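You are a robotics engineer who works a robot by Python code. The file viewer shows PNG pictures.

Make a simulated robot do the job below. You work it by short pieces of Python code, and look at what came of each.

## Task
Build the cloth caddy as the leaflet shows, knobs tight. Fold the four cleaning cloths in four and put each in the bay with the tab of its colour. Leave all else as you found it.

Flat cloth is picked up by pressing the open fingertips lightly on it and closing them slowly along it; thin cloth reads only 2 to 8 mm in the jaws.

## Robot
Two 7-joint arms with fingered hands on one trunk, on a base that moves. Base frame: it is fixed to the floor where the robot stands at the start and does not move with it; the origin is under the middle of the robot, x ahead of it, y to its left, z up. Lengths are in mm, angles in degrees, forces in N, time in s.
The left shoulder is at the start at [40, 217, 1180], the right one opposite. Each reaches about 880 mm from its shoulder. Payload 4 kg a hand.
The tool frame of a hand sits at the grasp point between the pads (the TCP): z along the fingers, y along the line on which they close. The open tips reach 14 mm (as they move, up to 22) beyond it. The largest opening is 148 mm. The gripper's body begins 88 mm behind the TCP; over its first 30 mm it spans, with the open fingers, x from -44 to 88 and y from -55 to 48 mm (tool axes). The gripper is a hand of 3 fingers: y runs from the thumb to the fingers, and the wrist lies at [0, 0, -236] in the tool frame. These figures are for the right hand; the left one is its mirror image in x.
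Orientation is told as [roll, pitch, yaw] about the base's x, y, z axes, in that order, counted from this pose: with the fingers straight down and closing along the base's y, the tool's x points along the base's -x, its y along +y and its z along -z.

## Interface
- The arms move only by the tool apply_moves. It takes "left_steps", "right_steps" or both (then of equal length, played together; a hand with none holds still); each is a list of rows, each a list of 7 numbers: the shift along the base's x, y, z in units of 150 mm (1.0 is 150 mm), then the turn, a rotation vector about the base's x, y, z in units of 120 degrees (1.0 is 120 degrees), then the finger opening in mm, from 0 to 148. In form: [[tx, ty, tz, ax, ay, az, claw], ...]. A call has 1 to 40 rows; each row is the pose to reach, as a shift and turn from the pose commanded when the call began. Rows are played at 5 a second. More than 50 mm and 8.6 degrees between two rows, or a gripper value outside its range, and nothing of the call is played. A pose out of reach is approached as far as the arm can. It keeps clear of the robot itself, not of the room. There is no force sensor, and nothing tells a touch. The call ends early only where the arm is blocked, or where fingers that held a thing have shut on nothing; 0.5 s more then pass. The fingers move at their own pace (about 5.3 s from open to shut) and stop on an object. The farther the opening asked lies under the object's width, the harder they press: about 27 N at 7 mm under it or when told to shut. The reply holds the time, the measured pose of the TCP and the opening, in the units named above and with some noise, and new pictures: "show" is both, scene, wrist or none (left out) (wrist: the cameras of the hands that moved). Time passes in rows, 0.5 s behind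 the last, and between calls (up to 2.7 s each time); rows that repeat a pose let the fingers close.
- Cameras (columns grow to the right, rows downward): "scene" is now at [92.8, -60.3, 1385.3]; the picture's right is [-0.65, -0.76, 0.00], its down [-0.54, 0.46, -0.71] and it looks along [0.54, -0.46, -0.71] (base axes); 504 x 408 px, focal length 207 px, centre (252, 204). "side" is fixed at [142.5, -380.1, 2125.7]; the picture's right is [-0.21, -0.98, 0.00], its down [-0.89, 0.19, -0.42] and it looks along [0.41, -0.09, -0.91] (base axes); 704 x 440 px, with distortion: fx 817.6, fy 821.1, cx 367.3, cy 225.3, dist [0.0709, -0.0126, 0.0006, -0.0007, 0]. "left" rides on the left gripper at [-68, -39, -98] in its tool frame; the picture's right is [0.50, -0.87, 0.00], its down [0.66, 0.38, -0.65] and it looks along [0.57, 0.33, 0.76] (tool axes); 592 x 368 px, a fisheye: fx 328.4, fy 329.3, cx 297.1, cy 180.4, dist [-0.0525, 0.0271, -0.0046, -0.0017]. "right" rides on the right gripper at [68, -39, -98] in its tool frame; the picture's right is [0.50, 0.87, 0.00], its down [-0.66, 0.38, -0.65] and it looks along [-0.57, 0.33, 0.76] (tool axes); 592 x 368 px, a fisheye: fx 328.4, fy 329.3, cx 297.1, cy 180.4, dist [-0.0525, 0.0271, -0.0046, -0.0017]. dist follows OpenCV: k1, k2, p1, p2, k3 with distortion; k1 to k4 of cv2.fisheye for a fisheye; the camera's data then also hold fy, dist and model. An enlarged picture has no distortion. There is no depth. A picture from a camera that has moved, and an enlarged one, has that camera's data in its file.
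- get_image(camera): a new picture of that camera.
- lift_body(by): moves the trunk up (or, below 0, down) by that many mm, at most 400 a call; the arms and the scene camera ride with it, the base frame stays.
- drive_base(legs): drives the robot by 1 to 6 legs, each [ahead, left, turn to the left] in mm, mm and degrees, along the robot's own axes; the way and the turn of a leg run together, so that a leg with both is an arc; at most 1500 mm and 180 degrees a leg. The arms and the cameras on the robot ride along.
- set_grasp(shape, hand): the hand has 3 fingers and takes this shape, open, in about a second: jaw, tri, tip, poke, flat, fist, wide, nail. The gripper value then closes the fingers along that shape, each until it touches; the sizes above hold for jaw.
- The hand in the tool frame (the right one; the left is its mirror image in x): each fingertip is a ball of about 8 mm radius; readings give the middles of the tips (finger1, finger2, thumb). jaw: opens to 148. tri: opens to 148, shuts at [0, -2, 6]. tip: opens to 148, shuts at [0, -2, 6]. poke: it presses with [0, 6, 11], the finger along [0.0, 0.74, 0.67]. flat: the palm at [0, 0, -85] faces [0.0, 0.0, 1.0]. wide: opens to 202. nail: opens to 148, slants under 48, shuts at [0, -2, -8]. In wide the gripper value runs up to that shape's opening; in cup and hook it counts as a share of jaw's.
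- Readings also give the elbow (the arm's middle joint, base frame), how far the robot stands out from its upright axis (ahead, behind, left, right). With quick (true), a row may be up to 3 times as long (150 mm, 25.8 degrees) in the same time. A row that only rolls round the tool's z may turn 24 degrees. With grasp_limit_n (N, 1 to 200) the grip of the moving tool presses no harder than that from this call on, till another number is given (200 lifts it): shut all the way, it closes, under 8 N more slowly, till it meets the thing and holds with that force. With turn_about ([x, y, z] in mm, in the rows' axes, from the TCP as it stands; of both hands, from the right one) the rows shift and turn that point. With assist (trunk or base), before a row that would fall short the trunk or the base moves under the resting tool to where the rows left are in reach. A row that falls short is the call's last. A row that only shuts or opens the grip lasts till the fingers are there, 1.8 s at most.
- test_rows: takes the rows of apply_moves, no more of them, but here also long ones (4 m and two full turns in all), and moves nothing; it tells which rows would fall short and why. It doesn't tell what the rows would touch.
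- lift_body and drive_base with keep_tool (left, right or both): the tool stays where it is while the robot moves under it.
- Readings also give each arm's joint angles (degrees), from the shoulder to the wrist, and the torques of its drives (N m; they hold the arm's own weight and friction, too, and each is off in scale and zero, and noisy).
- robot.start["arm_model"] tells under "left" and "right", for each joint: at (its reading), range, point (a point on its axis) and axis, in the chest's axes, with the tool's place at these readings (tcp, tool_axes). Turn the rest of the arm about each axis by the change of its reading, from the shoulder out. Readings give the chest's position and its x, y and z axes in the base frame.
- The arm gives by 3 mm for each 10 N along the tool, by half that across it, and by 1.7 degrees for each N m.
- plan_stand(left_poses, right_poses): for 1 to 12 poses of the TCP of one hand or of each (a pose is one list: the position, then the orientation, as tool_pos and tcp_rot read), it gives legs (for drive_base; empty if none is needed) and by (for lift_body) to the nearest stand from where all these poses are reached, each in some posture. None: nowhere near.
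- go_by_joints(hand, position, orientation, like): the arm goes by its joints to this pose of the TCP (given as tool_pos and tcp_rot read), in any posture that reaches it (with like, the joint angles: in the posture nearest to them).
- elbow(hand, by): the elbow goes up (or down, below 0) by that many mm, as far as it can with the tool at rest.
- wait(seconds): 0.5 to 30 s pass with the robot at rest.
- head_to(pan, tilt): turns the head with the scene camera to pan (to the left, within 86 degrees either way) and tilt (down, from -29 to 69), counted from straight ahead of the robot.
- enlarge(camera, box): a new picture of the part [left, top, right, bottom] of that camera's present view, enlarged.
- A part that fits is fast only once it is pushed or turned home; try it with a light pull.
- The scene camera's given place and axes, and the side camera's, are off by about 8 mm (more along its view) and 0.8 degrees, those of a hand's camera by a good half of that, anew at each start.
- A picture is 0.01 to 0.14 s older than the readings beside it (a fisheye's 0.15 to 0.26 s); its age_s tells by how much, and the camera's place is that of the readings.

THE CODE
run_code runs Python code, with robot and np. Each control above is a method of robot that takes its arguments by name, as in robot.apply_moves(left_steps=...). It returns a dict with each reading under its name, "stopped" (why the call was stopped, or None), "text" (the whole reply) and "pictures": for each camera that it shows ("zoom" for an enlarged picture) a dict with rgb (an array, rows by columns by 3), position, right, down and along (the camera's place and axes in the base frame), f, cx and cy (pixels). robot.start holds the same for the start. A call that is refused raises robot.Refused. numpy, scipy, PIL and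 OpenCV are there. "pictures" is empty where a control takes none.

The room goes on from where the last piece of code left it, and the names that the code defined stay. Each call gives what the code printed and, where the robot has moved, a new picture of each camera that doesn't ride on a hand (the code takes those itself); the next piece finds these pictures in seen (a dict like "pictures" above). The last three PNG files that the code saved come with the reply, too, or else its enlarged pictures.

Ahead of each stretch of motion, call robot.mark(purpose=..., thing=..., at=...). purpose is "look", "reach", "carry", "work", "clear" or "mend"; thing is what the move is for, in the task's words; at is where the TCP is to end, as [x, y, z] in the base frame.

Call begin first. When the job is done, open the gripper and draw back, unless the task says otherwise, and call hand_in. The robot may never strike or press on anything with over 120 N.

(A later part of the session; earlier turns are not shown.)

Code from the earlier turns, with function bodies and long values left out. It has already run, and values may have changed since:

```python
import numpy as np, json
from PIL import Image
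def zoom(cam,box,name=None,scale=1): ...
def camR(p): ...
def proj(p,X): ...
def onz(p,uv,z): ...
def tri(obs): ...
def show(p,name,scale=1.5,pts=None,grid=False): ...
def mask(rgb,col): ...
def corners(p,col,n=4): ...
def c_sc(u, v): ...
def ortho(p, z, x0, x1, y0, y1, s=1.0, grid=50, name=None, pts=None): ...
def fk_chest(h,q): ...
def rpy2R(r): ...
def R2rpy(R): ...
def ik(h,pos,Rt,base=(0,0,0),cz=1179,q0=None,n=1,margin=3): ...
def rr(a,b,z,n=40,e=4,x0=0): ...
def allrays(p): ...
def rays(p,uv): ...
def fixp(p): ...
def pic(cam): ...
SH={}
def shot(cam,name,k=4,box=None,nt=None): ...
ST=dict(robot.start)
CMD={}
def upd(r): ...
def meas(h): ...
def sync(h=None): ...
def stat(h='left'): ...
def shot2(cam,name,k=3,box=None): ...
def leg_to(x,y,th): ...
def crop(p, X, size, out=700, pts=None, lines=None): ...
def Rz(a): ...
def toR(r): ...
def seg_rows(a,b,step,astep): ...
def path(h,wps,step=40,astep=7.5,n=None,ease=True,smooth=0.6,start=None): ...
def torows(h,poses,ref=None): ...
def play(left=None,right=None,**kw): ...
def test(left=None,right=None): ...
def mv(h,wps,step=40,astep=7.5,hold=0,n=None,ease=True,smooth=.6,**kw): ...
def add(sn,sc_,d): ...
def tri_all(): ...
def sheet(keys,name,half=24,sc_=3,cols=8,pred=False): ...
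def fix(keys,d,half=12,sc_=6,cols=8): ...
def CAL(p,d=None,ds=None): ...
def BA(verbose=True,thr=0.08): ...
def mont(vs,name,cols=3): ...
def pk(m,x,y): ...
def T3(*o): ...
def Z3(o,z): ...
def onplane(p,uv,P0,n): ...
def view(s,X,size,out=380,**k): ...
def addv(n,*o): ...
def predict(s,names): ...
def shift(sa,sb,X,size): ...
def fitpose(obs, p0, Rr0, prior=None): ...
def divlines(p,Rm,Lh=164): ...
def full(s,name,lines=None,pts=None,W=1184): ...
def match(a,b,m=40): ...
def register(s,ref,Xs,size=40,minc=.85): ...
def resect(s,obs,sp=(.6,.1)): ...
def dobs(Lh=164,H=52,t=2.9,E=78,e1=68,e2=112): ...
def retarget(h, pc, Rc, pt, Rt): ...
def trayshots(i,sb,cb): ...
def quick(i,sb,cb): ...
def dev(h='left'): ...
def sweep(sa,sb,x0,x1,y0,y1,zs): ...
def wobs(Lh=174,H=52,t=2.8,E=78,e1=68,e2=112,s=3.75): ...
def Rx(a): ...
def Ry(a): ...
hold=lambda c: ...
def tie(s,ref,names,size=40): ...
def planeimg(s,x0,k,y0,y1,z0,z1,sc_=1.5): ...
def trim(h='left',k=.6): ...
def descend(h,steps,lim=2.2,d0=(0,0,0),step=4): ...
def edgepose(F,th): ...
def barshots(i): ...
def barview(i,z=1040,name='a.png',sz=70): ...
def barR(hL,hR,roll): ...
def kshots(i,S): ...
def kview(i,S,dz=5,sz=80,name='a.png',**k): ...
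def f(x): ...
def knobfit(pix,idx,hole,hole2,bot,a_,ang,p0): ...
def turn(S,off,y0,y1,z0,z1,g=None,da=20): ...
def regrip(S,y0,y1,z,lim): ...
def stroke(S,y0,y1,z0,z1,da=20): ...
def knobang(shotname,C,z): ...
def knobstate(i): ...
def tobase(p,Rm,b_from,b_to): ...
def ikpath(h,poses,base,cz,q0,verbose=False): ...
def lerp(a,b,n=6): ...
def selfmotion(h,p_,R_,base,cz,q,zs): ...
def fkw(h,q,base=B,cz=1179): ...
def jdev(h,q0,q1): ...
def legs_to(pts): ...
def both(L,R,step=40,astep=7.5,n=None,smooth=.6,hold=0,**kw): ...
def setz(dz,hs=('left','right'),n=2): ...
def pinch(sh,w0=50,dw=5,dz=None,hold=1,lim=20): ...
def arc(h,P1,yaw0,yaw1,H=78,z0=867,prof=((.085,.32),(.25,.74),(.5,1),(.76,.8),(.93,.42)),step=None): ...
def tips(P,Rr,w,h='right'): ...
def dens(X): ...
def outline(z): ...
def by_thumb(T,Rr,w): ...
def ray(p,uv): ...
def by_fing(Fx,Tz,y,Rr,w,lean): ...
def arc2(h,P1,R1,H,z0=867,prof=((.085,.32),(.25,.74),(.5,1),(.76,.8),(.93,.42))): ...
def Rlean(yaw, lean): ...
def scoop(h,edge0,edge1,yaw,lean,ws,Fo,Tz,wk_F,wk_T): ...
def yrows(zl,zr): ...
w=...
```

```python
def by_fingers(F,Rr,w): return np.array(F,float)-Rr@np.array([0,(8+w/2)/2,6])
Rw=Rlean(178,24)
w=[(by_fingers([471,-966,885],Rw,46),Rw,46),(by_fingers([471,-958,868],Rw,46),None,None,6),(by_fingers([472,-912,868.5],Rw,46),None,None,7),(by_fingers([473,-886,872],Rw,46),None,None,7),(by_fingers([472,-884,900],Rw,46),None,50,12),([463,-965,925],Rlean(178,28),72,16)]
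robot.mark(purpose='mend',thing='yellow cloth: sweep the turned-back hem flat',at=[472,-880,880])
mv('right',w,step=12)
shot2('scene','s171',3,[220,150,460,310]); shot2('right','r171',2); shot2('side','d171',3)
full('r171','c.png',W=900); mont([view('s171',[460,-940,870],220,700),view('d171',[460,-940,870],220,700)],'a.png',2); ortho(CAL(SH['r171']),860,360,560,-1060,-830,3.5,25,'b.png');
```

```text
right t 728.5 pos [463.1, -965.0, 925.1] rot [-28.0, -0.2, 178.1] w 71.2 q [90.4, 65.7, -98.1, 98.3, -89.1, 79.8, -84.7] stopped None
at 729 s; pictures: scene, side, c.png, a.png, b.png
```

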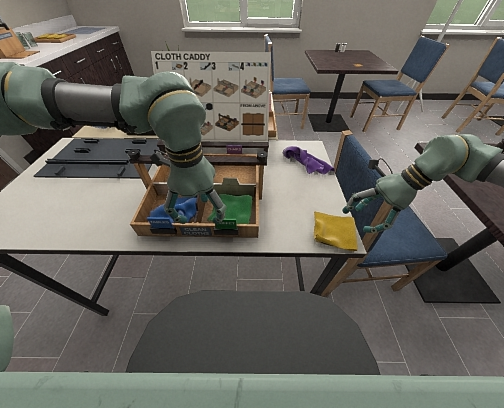

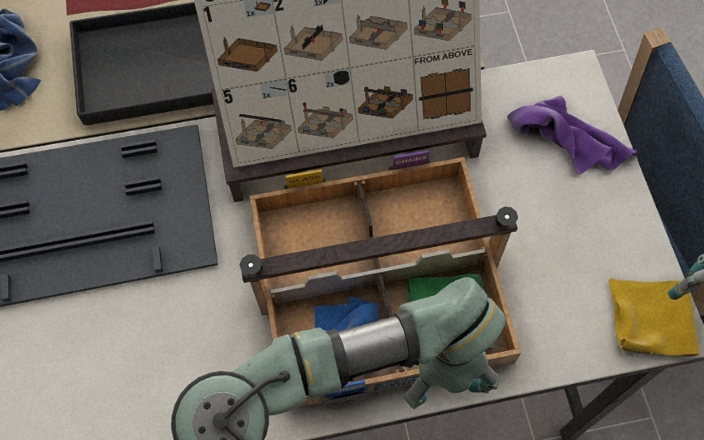

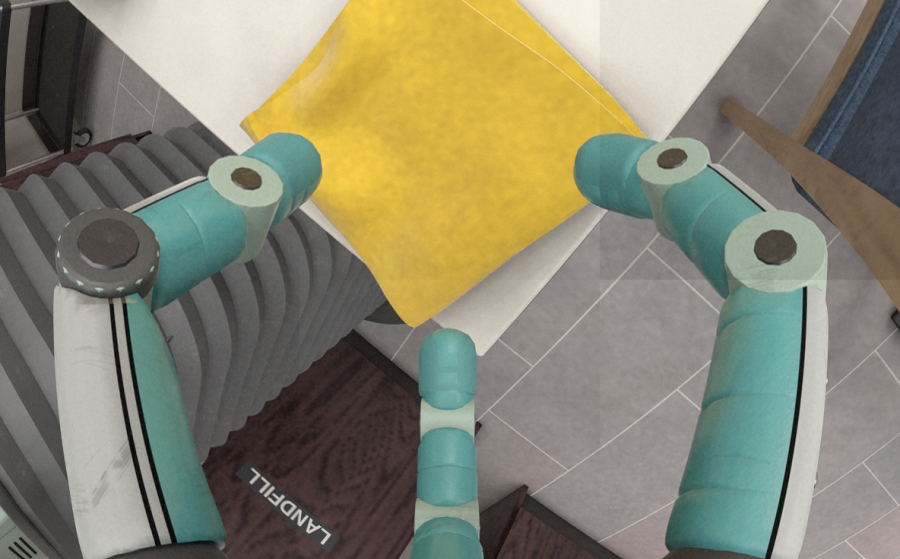

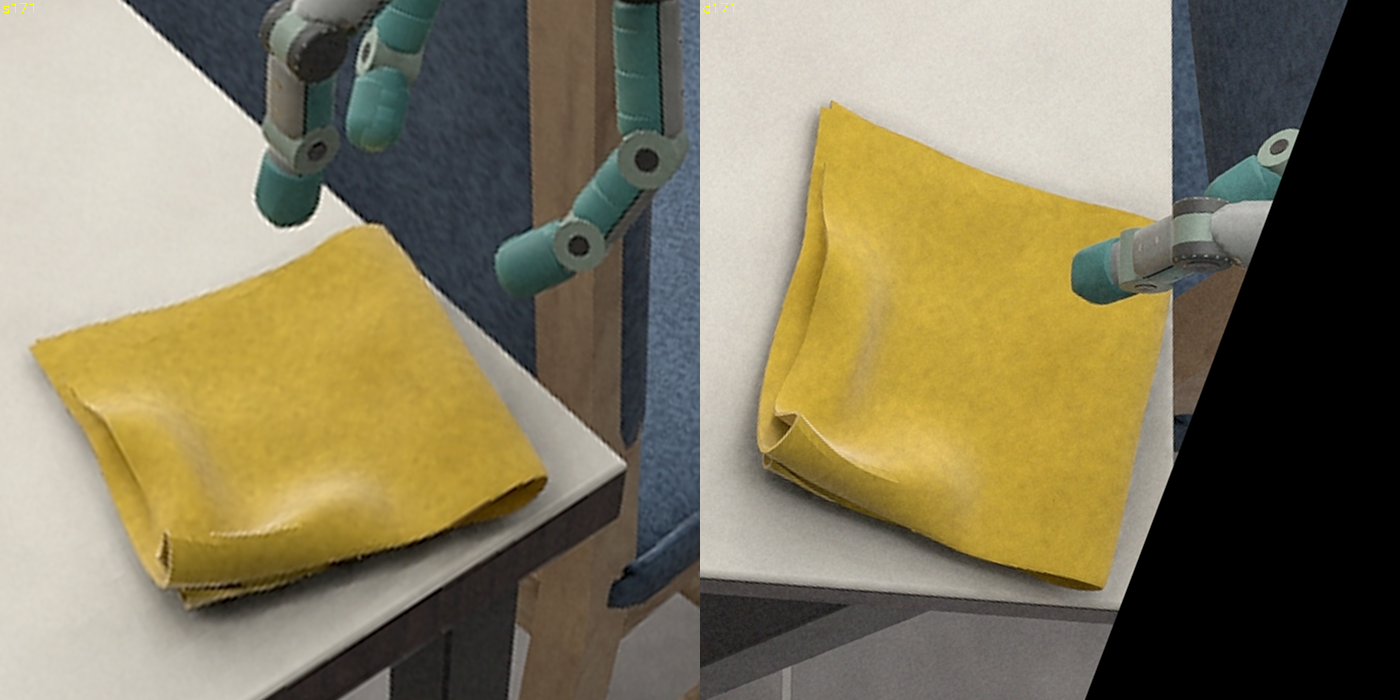

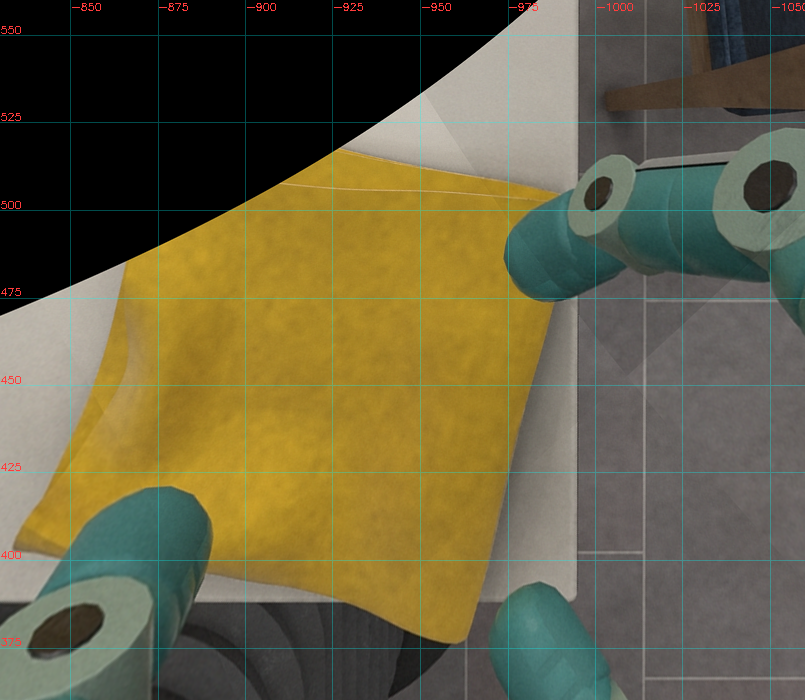

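```python
ws=list(np.arange(92,2,-4.5))+[0.]
SR=scoop('right',[446,-992.5],[448,-992.5],172,41,ws,[7,13,16],[871,860,859.5],[0,20,92],[0,20,92])
print([tips(*r_)[[0,1,2]].round().tolist() for r_ in SR[::5]])
R=[(SR[0][0]+[0,0,60],SR[0][1],92),(SR[0][0]+[0,0,10],None,None,12),(SR[0][0],None,None,4)]
b=path('right',R,16,6); test(None,b+SR)
robot.mark(purpose='reach',thing='yellow cloth: the spine of the folded cloth',at=[float(v) for v in SR[0][0].round()])
play(right=b); stat('right'); d=dev('right')
shot2('scene','s172',3,[220,150,460,310]); shot2('right','r172',2)
full('r172','c.png',W=900); mont([view('s172',[450,-980,860],240,700)],'a.png',1)
```

```text
[[[490.0, -1015.0, 806.0], [397.0, -1002.0, 806.0], [452.0, -948.0, 860.0]], [[481.0, -1013.0, 818.0], [408.0, -1002.0, 818.0], [451.0, -959.0, 860.0]], [[472.0, -1010.0, 829.0], [418.0, -1003.0, 829.0], [450.0, -971.0, 860.0]], [[463.0, -1008.0, 840.0], [428.0, -1003.0, 840.0], [449.0, -983.0, 860.0]], [[454.0, -1000.0, 863.0], [440.0, -998.0, 863.0], [448.0, -990.0, 871.0]]]
test: every row is in reach
right fingertips at the last pose, as now bent (base frame): [[483.0, -1019.0, 851.0], [408.0, -1008.0, 851.0], [452.0, -965.0, 894.0]]
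right t 731.3 pos [446.1, -992.6, 828.9] rot [-41.2, 0.0, 171.9] w 91.2 q [72.7, 69.9, -98.0, 89.6, -67.0, 61.5, -101.7] stopped None
dev [ 0.  -0.5  0.3] [ 0.2 -0.  -0.1] tq [13.75, 3.45, 8.3, 0.05, 0.31, -0.06, 0.21]
at 731 s; pictures: scene, side, c.png, a.png
```

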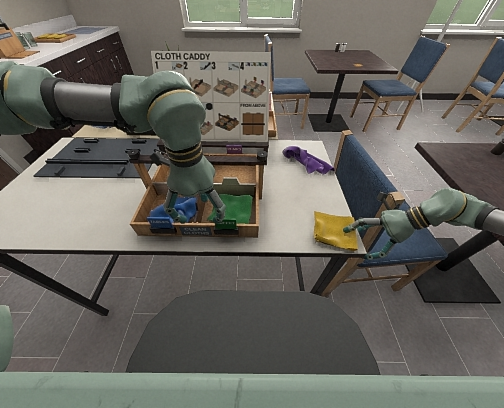

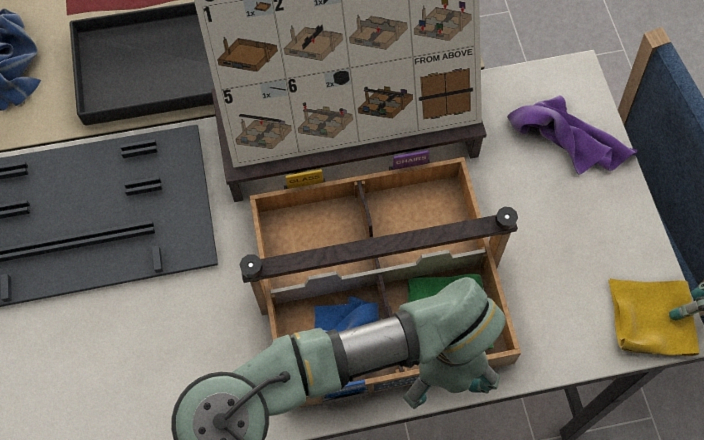

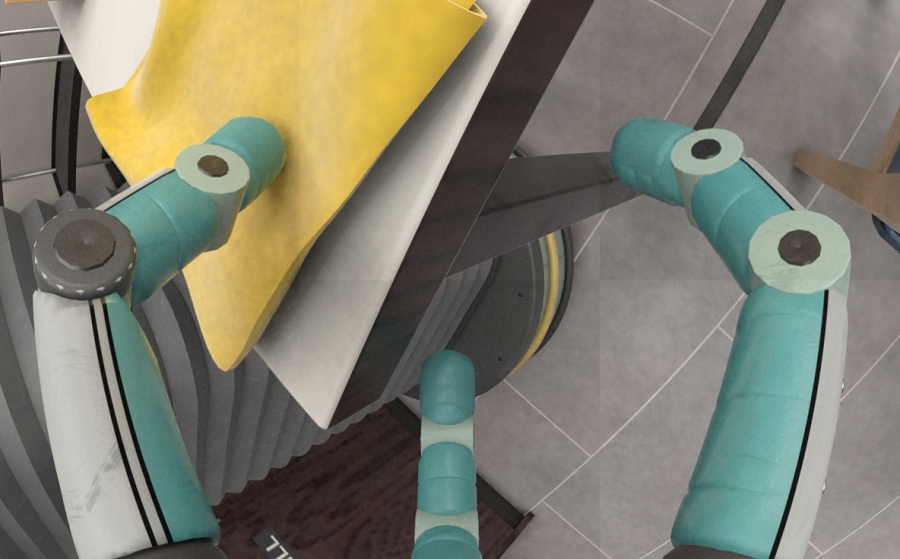

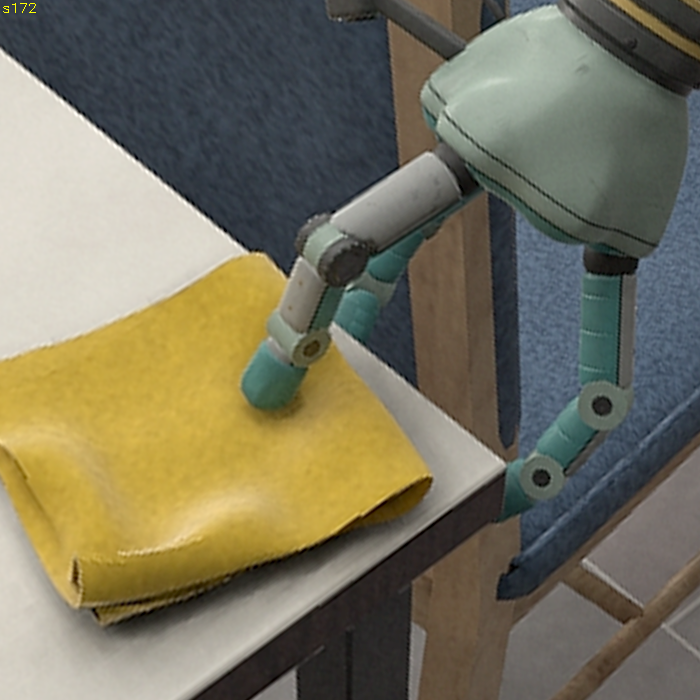

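```python
SR=scoop('right',[446,-992.5],[448,-992.5],172,41,ws,[7,13,16],[871,859.3,858.8],[0,20,92],[0,20,92])
robot.mark(purpose='work',thing='yellow cloth: pinch its spine',at=[float(v) for v in SR[-1][0].round()])
play(right=SR[1:],grasp_limit_n=20); stat('right'); dev('right'); print(ST['right_fingertips'])
shot2('scene','s173',3,[220,150,460,310]); shot2('right','r173',2); shot2('side','d173',3)
full('r173','c.png',W=900); mont([view('s173',[450,-970,865],220,700),view('d173',[450,-950,865],220,700)],'a.png',2)
```

```text
right t 736.1 pos [447.0, -1001.0, 869.8] rot [-41.1, 0.0, 171.9] w 0.0 q [77.2, 72.3, -96.7, 91.7, -69.8, 67.3, -99.8] stopped None
dev [ 0.1 -0.7 -0.5] [ 0.1 -0.  -0.1] tq [14.94, 3.49, 8.51, 0.38, 0.43, 0.09, 0.2]
[[4.8, 5.0, 7.4], [-7.5, 5.4, 6.7], [-0.1, -11.1, 7.2]]
at 736 s; pictures: scene, side, c.png, a.png
```

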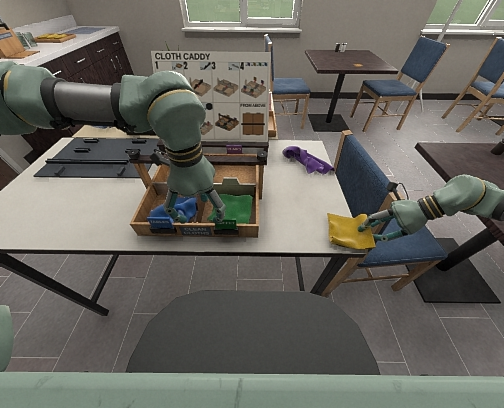

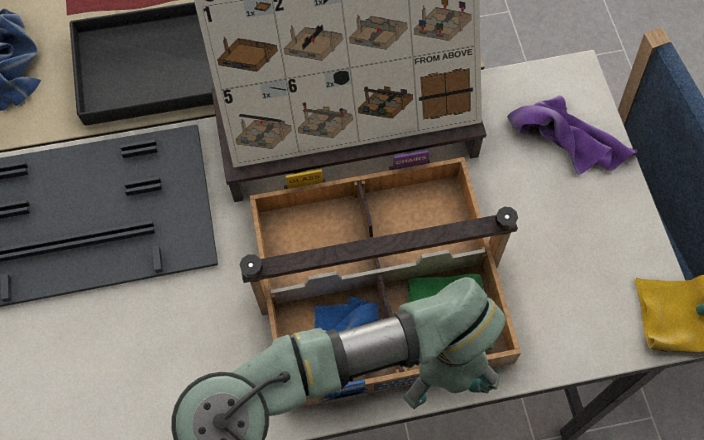

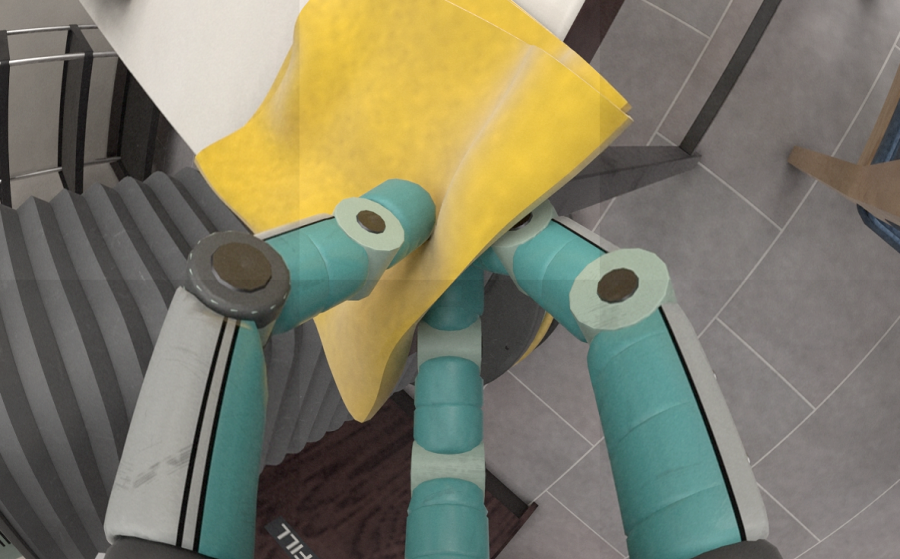

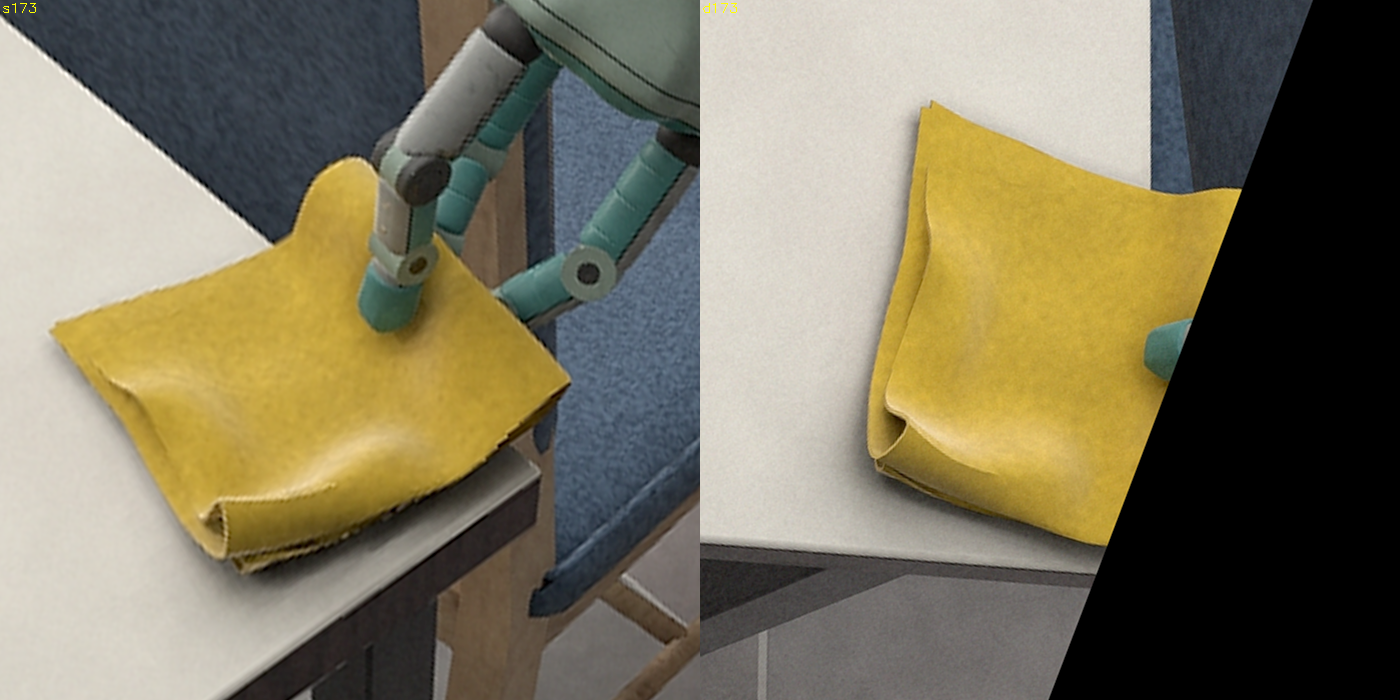

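```python
R=[([448,-996,905],Rlean(172,36),None,10),([455,-975,975],Rlean(174,24),None,14),([520,-860,1110],Rlean(178,14),None,20),([555,-770,1160],Rlean(180,12),None,20)]
L=[([335,-340,1040],Rlean(70,0),60)]
b=path('right',R,20,7); a=path('left',L,20,n=len(b)); test(a,b)
for P,Rr in (([690,-345,1060],Rlean(180,12)),([690,-348,968],Rlean(180,14)),([690,-432,886],Rlean(180,14)),([735,-885,866],Rlean(180,0))):
    print(P,ik('right',P,Rr,(100,-480,0),1179,[95,30,-105,70,-110,100,-60]))
robot.mark(purpose='carry',thing='yellow cloth to the bay with the yellow tab',at=[690,-432,886])
play(left=a,right=b); stat('left'); stat('right')
legs=legs_to([(100,-480,0)])
r=upd(robot.drive_base(legs=legs)); print(r['stopped'],ST['robot x, y, heading']); sync(); B=Bn=tuple(ST['robot x, y, heading']); stat('left'); stat('right')
shot2('scene','s174',3,[150,20,460,280]); shot2('side','d174',3); shot2('right','r174',2)
a=ortho(CAL(SH['s174']),911,400,820,-720,-260,1.9,50); b=ortho(CAL(SH['d174']),911,400,820,-720,-260,1.9,50)
Image.fromarray(np.hstack([a,b])).save('b.png'); P=CMD['right'][0]-[0,0,50]; mont([view('s174',P,240,600),view('d174',P,240,600)],'a.png',2)
```

```text
test: every row is in reach
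left fingertips at the last pose, as now bent (base frame): [[328.0, -298.0, 1034.0], [303.0, -368.0, 1034.0], [376.0, -355.0, 1034.0]]
right fingertips at the last pose, as now bent (base frame): [[559.0, -774.0, 1152.0], [549.0, -774.0, 1152.0], [555.0, -759.0, 1155.0]]
[690, -345, 1060] (np.float64(0.0005140146798688923), array([ 102.52,  -15.61,  -95.38,   29.54, -101.5 ,  106.25,  -78.07]), array([ 475.84, -569.29, 1253.1 ]))
[690, -348, 968] (np.float64(0.0002015697888955084), array([  92.94,   -9.91,  -93.98,   41.83, -103.71,   93.61,  -67.41]), array([ 494.16, -604.09, 1197.6 ]))
[690, -432, 886] (np.float64(5.236022338425774e-05), array([  85.22,    4.52,  -94.84,   58.6 , -107.34,   85.3 ,  -62.25]), array([ 505.04, -695.47, 1148.62]))
[735, -885, 866] (np.float64(0.00035345398175818803), array([  86.62,   32.97, -105.34,   37.16, -105.43,   92.75, -114.47]), array([ 461.22, -870.98, 1154.94]))
left t 743.0 pos [334.8, -340.1, 1039.4] rot [0.0, 0.1, 69.9] w 60.8 q [123.4, 68.8, -108.0, 130.9, -109.6, 112.9, 3.5] stopped None
right t 743.0 pos [555.0, -770.3, 1159.7] rot [-12.0, 0.0, 179.9] w 0.0 q [117.2, 23.6, -99.2, 69.4, -95.6, 111.8, -79.7] stopped None
[[-11.0, -660.0], [11.0, -624.0], [33.0, -588.0], [56.0, -552.0], [78.0, -516.0], [100.0, -480.0]]
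None [99.1, -480.2, 0.1]
left t 745.6 pos [442.2, -160.8, 1040.6] rot [-0.1, 0.0, 70.1] w 60.8 q [123.5, 68.7, -107.9, 130.9, -109.6, 113.0, 3.5] stopped None
right t 745.6 pos [664.1, -590.4, 1160.3] rot [-12.1, 0.1, -179.9] w 0.0 q [117.2, 23.6, -99.2, 69.3, -95.6, 111.8, -79.8] stopped None
at 747 s; pictures: scene, side, b.png, a.png
```

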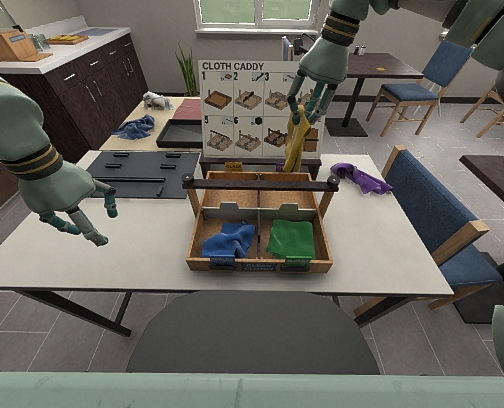

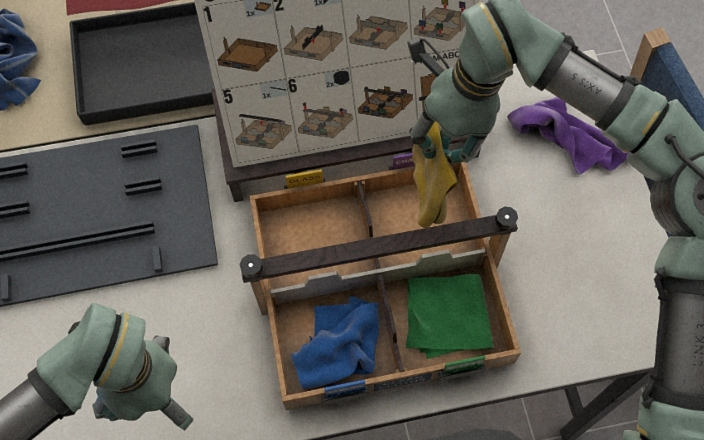

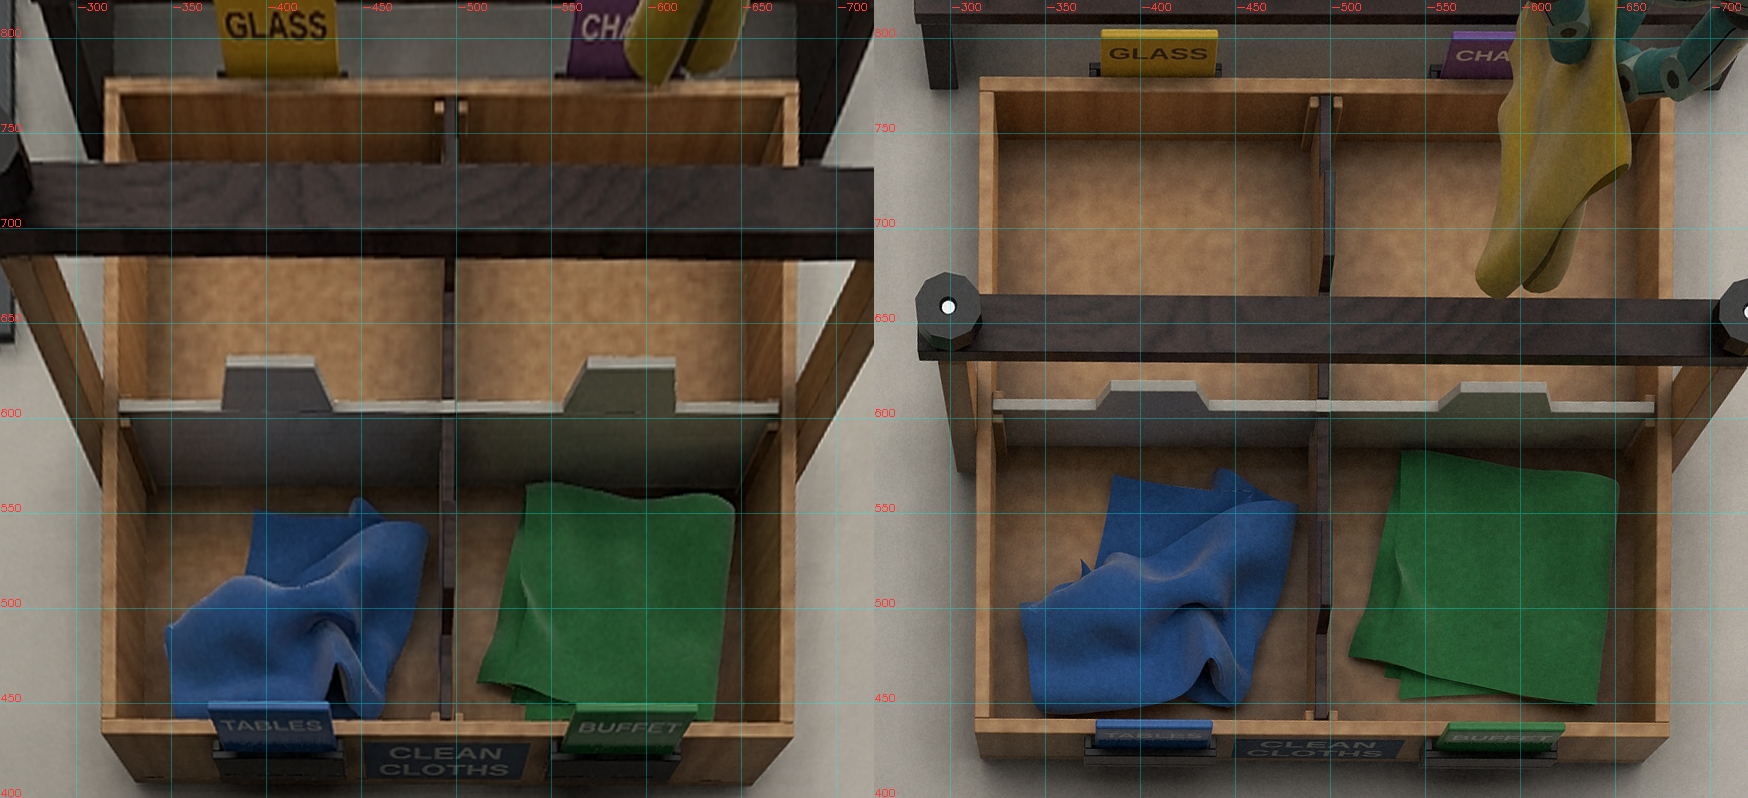

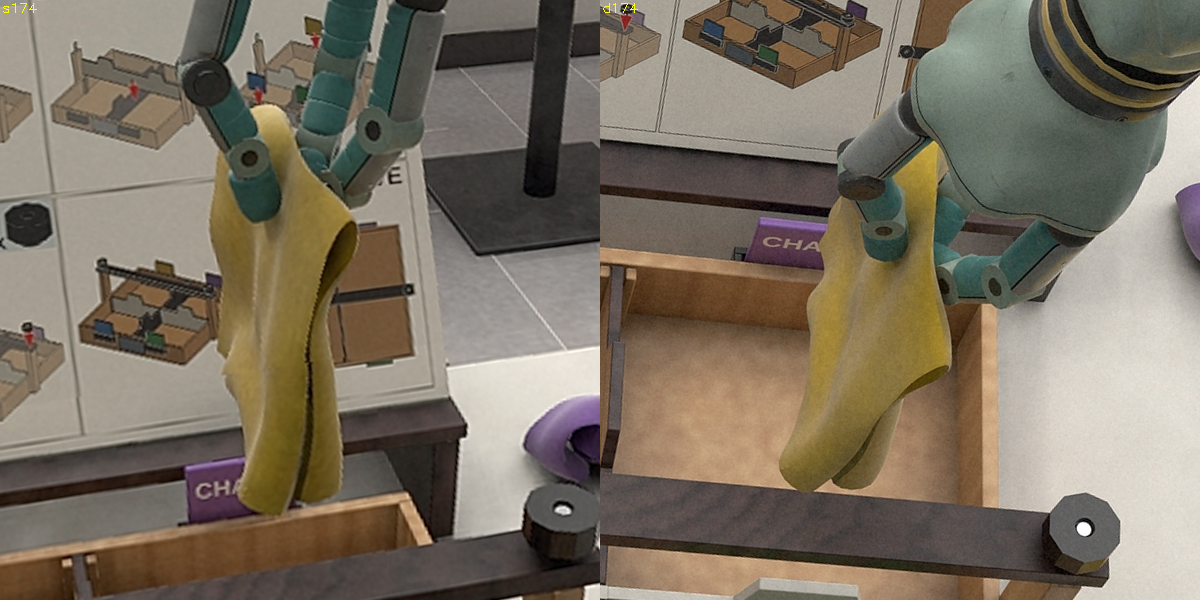

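```python
X,e=T3(('a',272,514),('a',805,490)); print(X,e,X-CMD['right'][0]); X,e=T3(('a',318,502),('a',855,488)); print(X,e,X-CMD['right'][0])
w=[([692,-500,1120],None,None,20),([692,-370,1050],Rlean(180,12),None,18),([692,-351,1005],Rlean(180,13),None,12),([692,-353,968],Rlean(180,14),None,9),([692,-376,954],None,None,8),([692,-409,923],None,None,8),([692,-430,887],None,None,8)]
test(None,path('right',w,16))
```

```text
[ 601.86 -563.63 1055.17] [0.5, 0.5] [ -62.24   26.77 -105.13]
[ 604.65 -583.3  1055.19] [0.4, 0.4] [ -59.45    7.1  -105.11]
test: every row is in reach
right fingertips at the last pose, as now bent (base frame): [[696.0, -433.0, 880.0], [686.0, -432.0, 879.0], [692.0, -418.0, 883.0]]
at 747 s; pictures: scene, side
```

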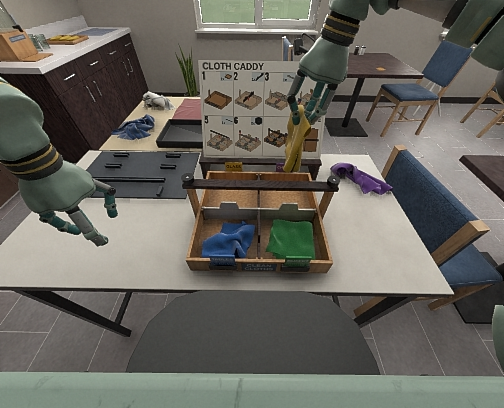

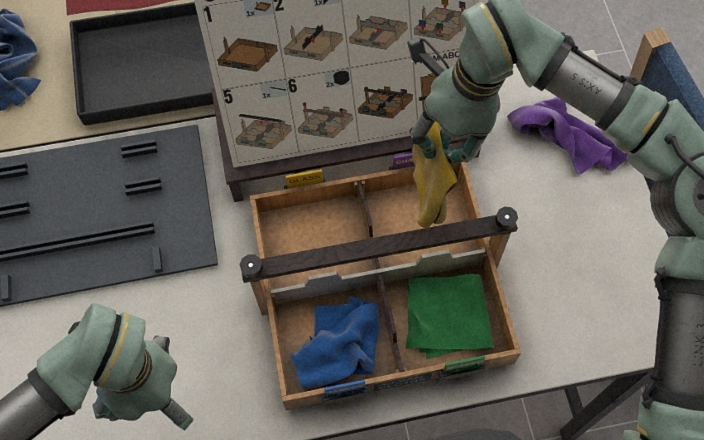

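```python
w=[([694,-500,1128],None,None,20),([694,-378,1050],Rlean(180,12),None,18),([694,-360,1005],None,None,12),([694,-361,966],None,None,9),([693,-383,952],None,None,8),([692,-414,922],None,None,8),([692,-434,887],None,None,8)]
mv('right',w,step=16); dev('right'); print(ST['right_elbow'])
shot2('scene','s175',3,[150,100,400,280]); shot2('side','d175',3); shot2('right','r175',2)
full('r175','c.png',W=1000); mont([view('s175',[690,-410,885],260,700),view('d175',[690,-410,885],260,700)],'a.png',2)
```

```text
right t 755.3 pos [692.6, -434.3, 887.4] rot [-12.0, 0.0, -179.8] w 0.0 q [89.2, 4.0, -100.8, 59.1, -101.9, 83.4, -61.1] stopped None
dev [ 0.6 -0.3  0.4] [0.  0.  0.2] tq [22.08, -1.94, 6.41, -0.52, 0.0, -0.27, 0.24]
[506.0, -692.0, 1166.0]
at 755 s; pictures: scene, side, c.png, a.png
```

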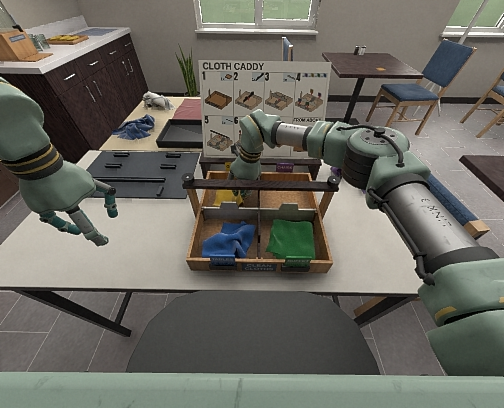

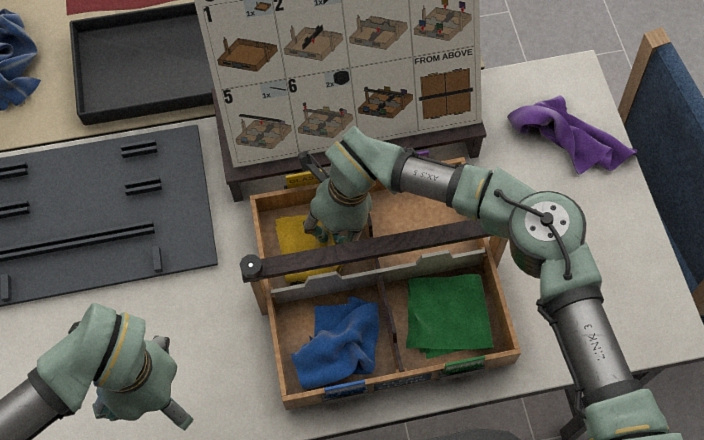

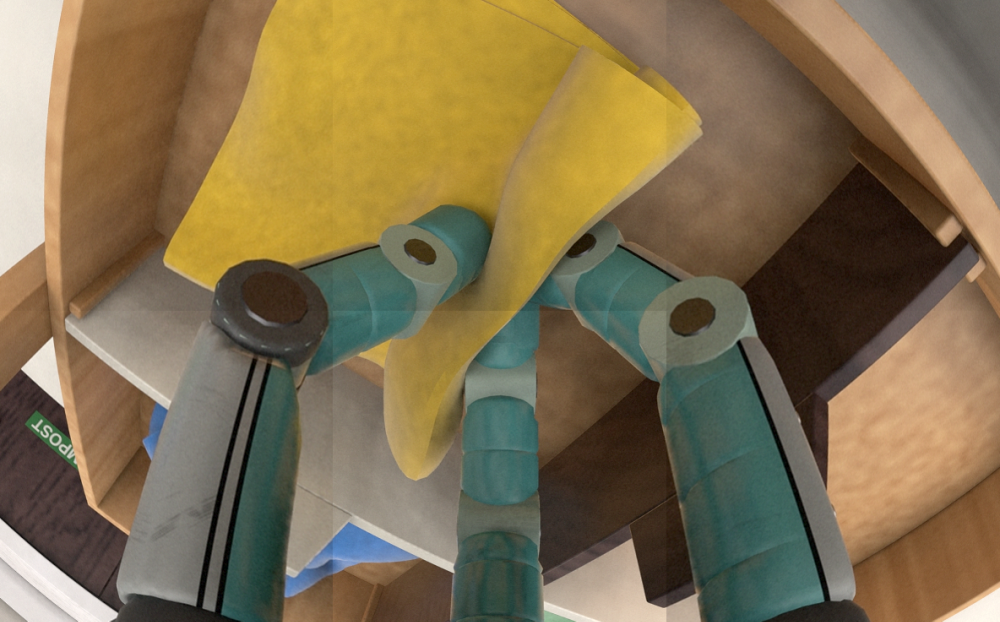

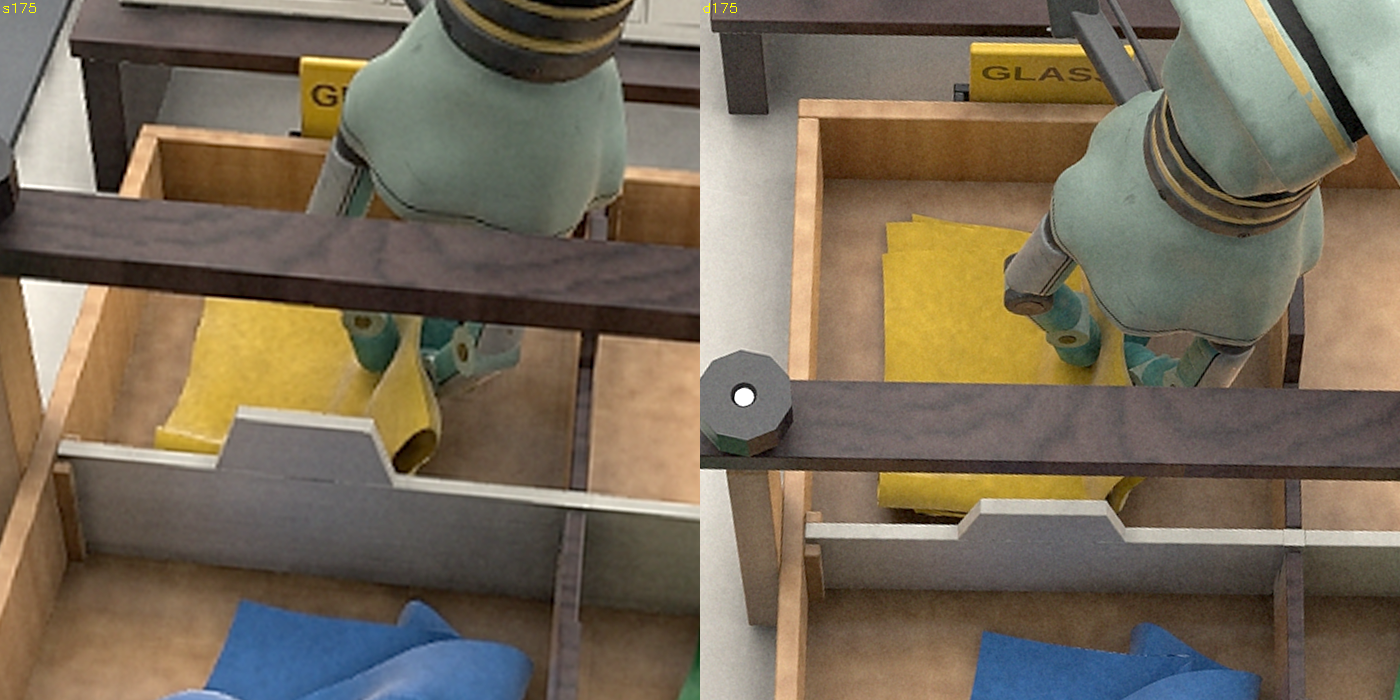

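```python
robot.mark(purpose='clear',thing='yellow cloth in its bay',at=[700,-520,1060])
mv('right',[([694,-438,884],Rlean(180,8),34),([696,-446,885],Rlean(180,1),60)],n=11); dev('right')
mv('right',[([698,-449,925],Rlean(180,0),60,9),([700,-452,985],None,None,14),([702,-530,1060],None,None,18)],step=14)
shot2('scene','s176',3,[150,100,430,280]); shot2('side','d176',3); shot2('right','r176',2)
mont([view('s176',[690,-410,870],260,700),view('d176',[690,-410,870],260,700)],'a.png',2)
def zoomshot(cam,name,X,size):
    p=CAL(SH[name]); uv=proj(p,X)[0]; k=p['rgb'].shape[1]/{'scene':504,'side':704}.get(cam,592); return uv/k
print(zoomshot('side','d176',[810,-890,865],0),zoomshot('scene','s176',[810,-890,865],0))
```

```text
right t 757.8 pos [696.9, -444.5, 884.9] rot [-1.2, -0.3, -179.8] w 59.0 q [91.6, -2.9, -107.6, 51.0, -103.6, 91.2, -65.1] stopped None
dev [ 0.9  1.5 -0.1] [0.2 0.3 0.2] tq [24.41, -0.98, 5.75, -1.69, -0.22, 0.06, 0.26]
right t 761.6 pos [702.2, -528.6, 1059.9] rot [0.0, -0.3, -179.8] w 59.0 q [110.3, 7.1, -108.6, 57.1, -98.5, 107.0, -77.8] stopped None
[570.49 132.86] [360.24 177.47]
at 762 s; pictures: scene, side, a.png
```

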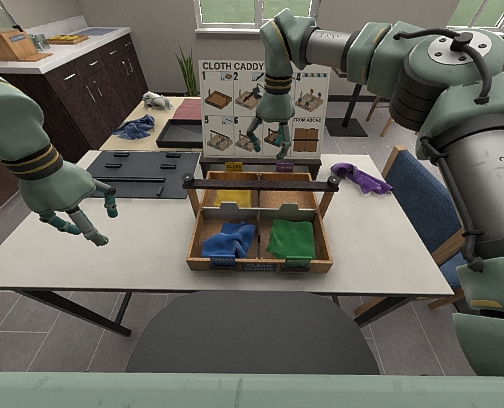

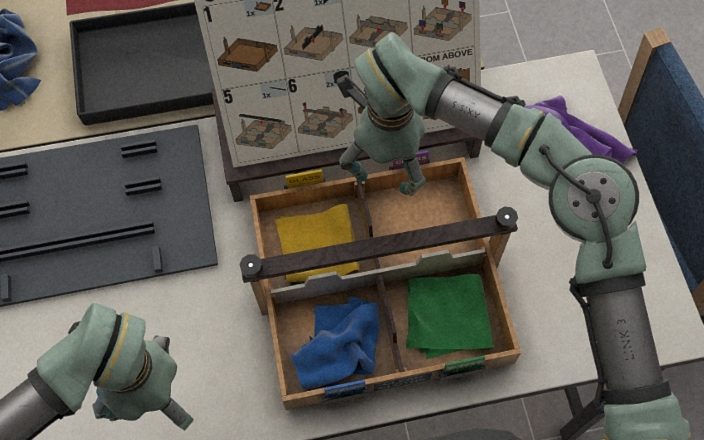

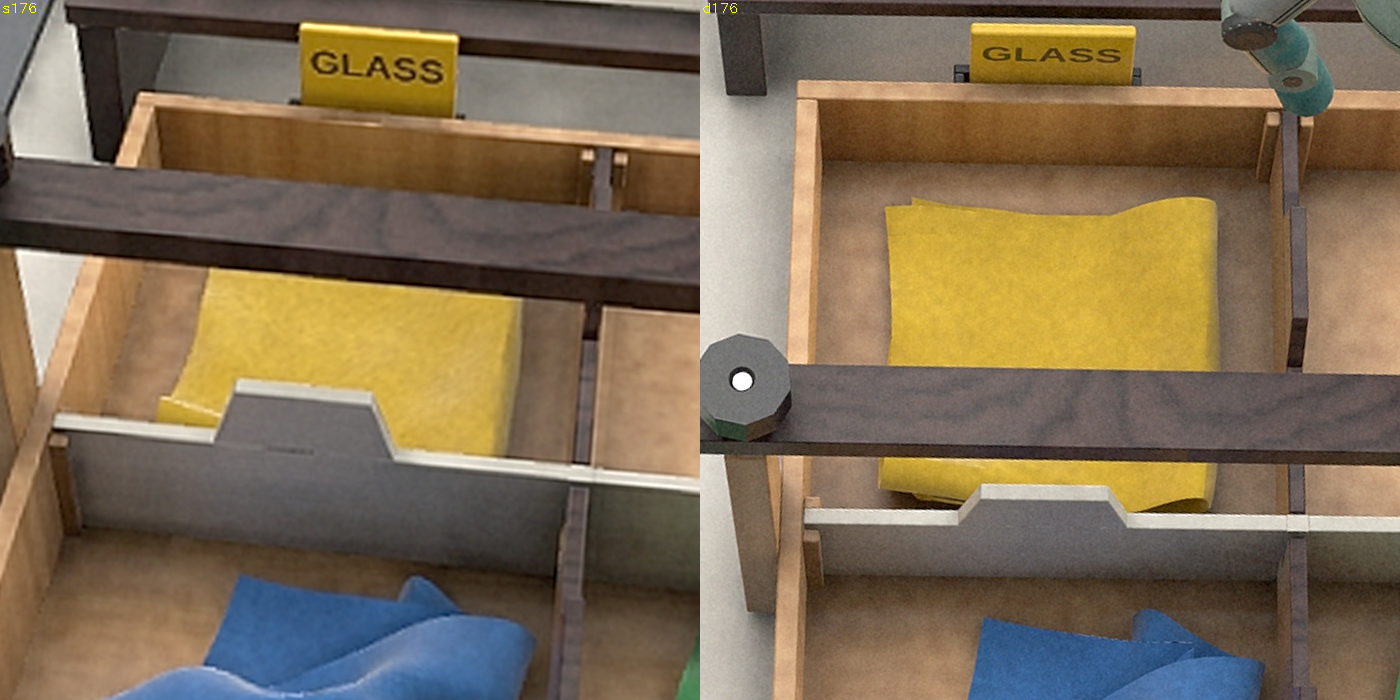

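```python
shot2('scene','s177',6,[318,145,402,213])
mont([view('s177',[810,-890,865],250,850),view('d173',[810,-890,865],250,850),view('s170',[810,-890,865],250,850),view('l158',[810,-890,865],250,850)],'a.png',2)
```

```text
at 762 s; pictures: a.png
```

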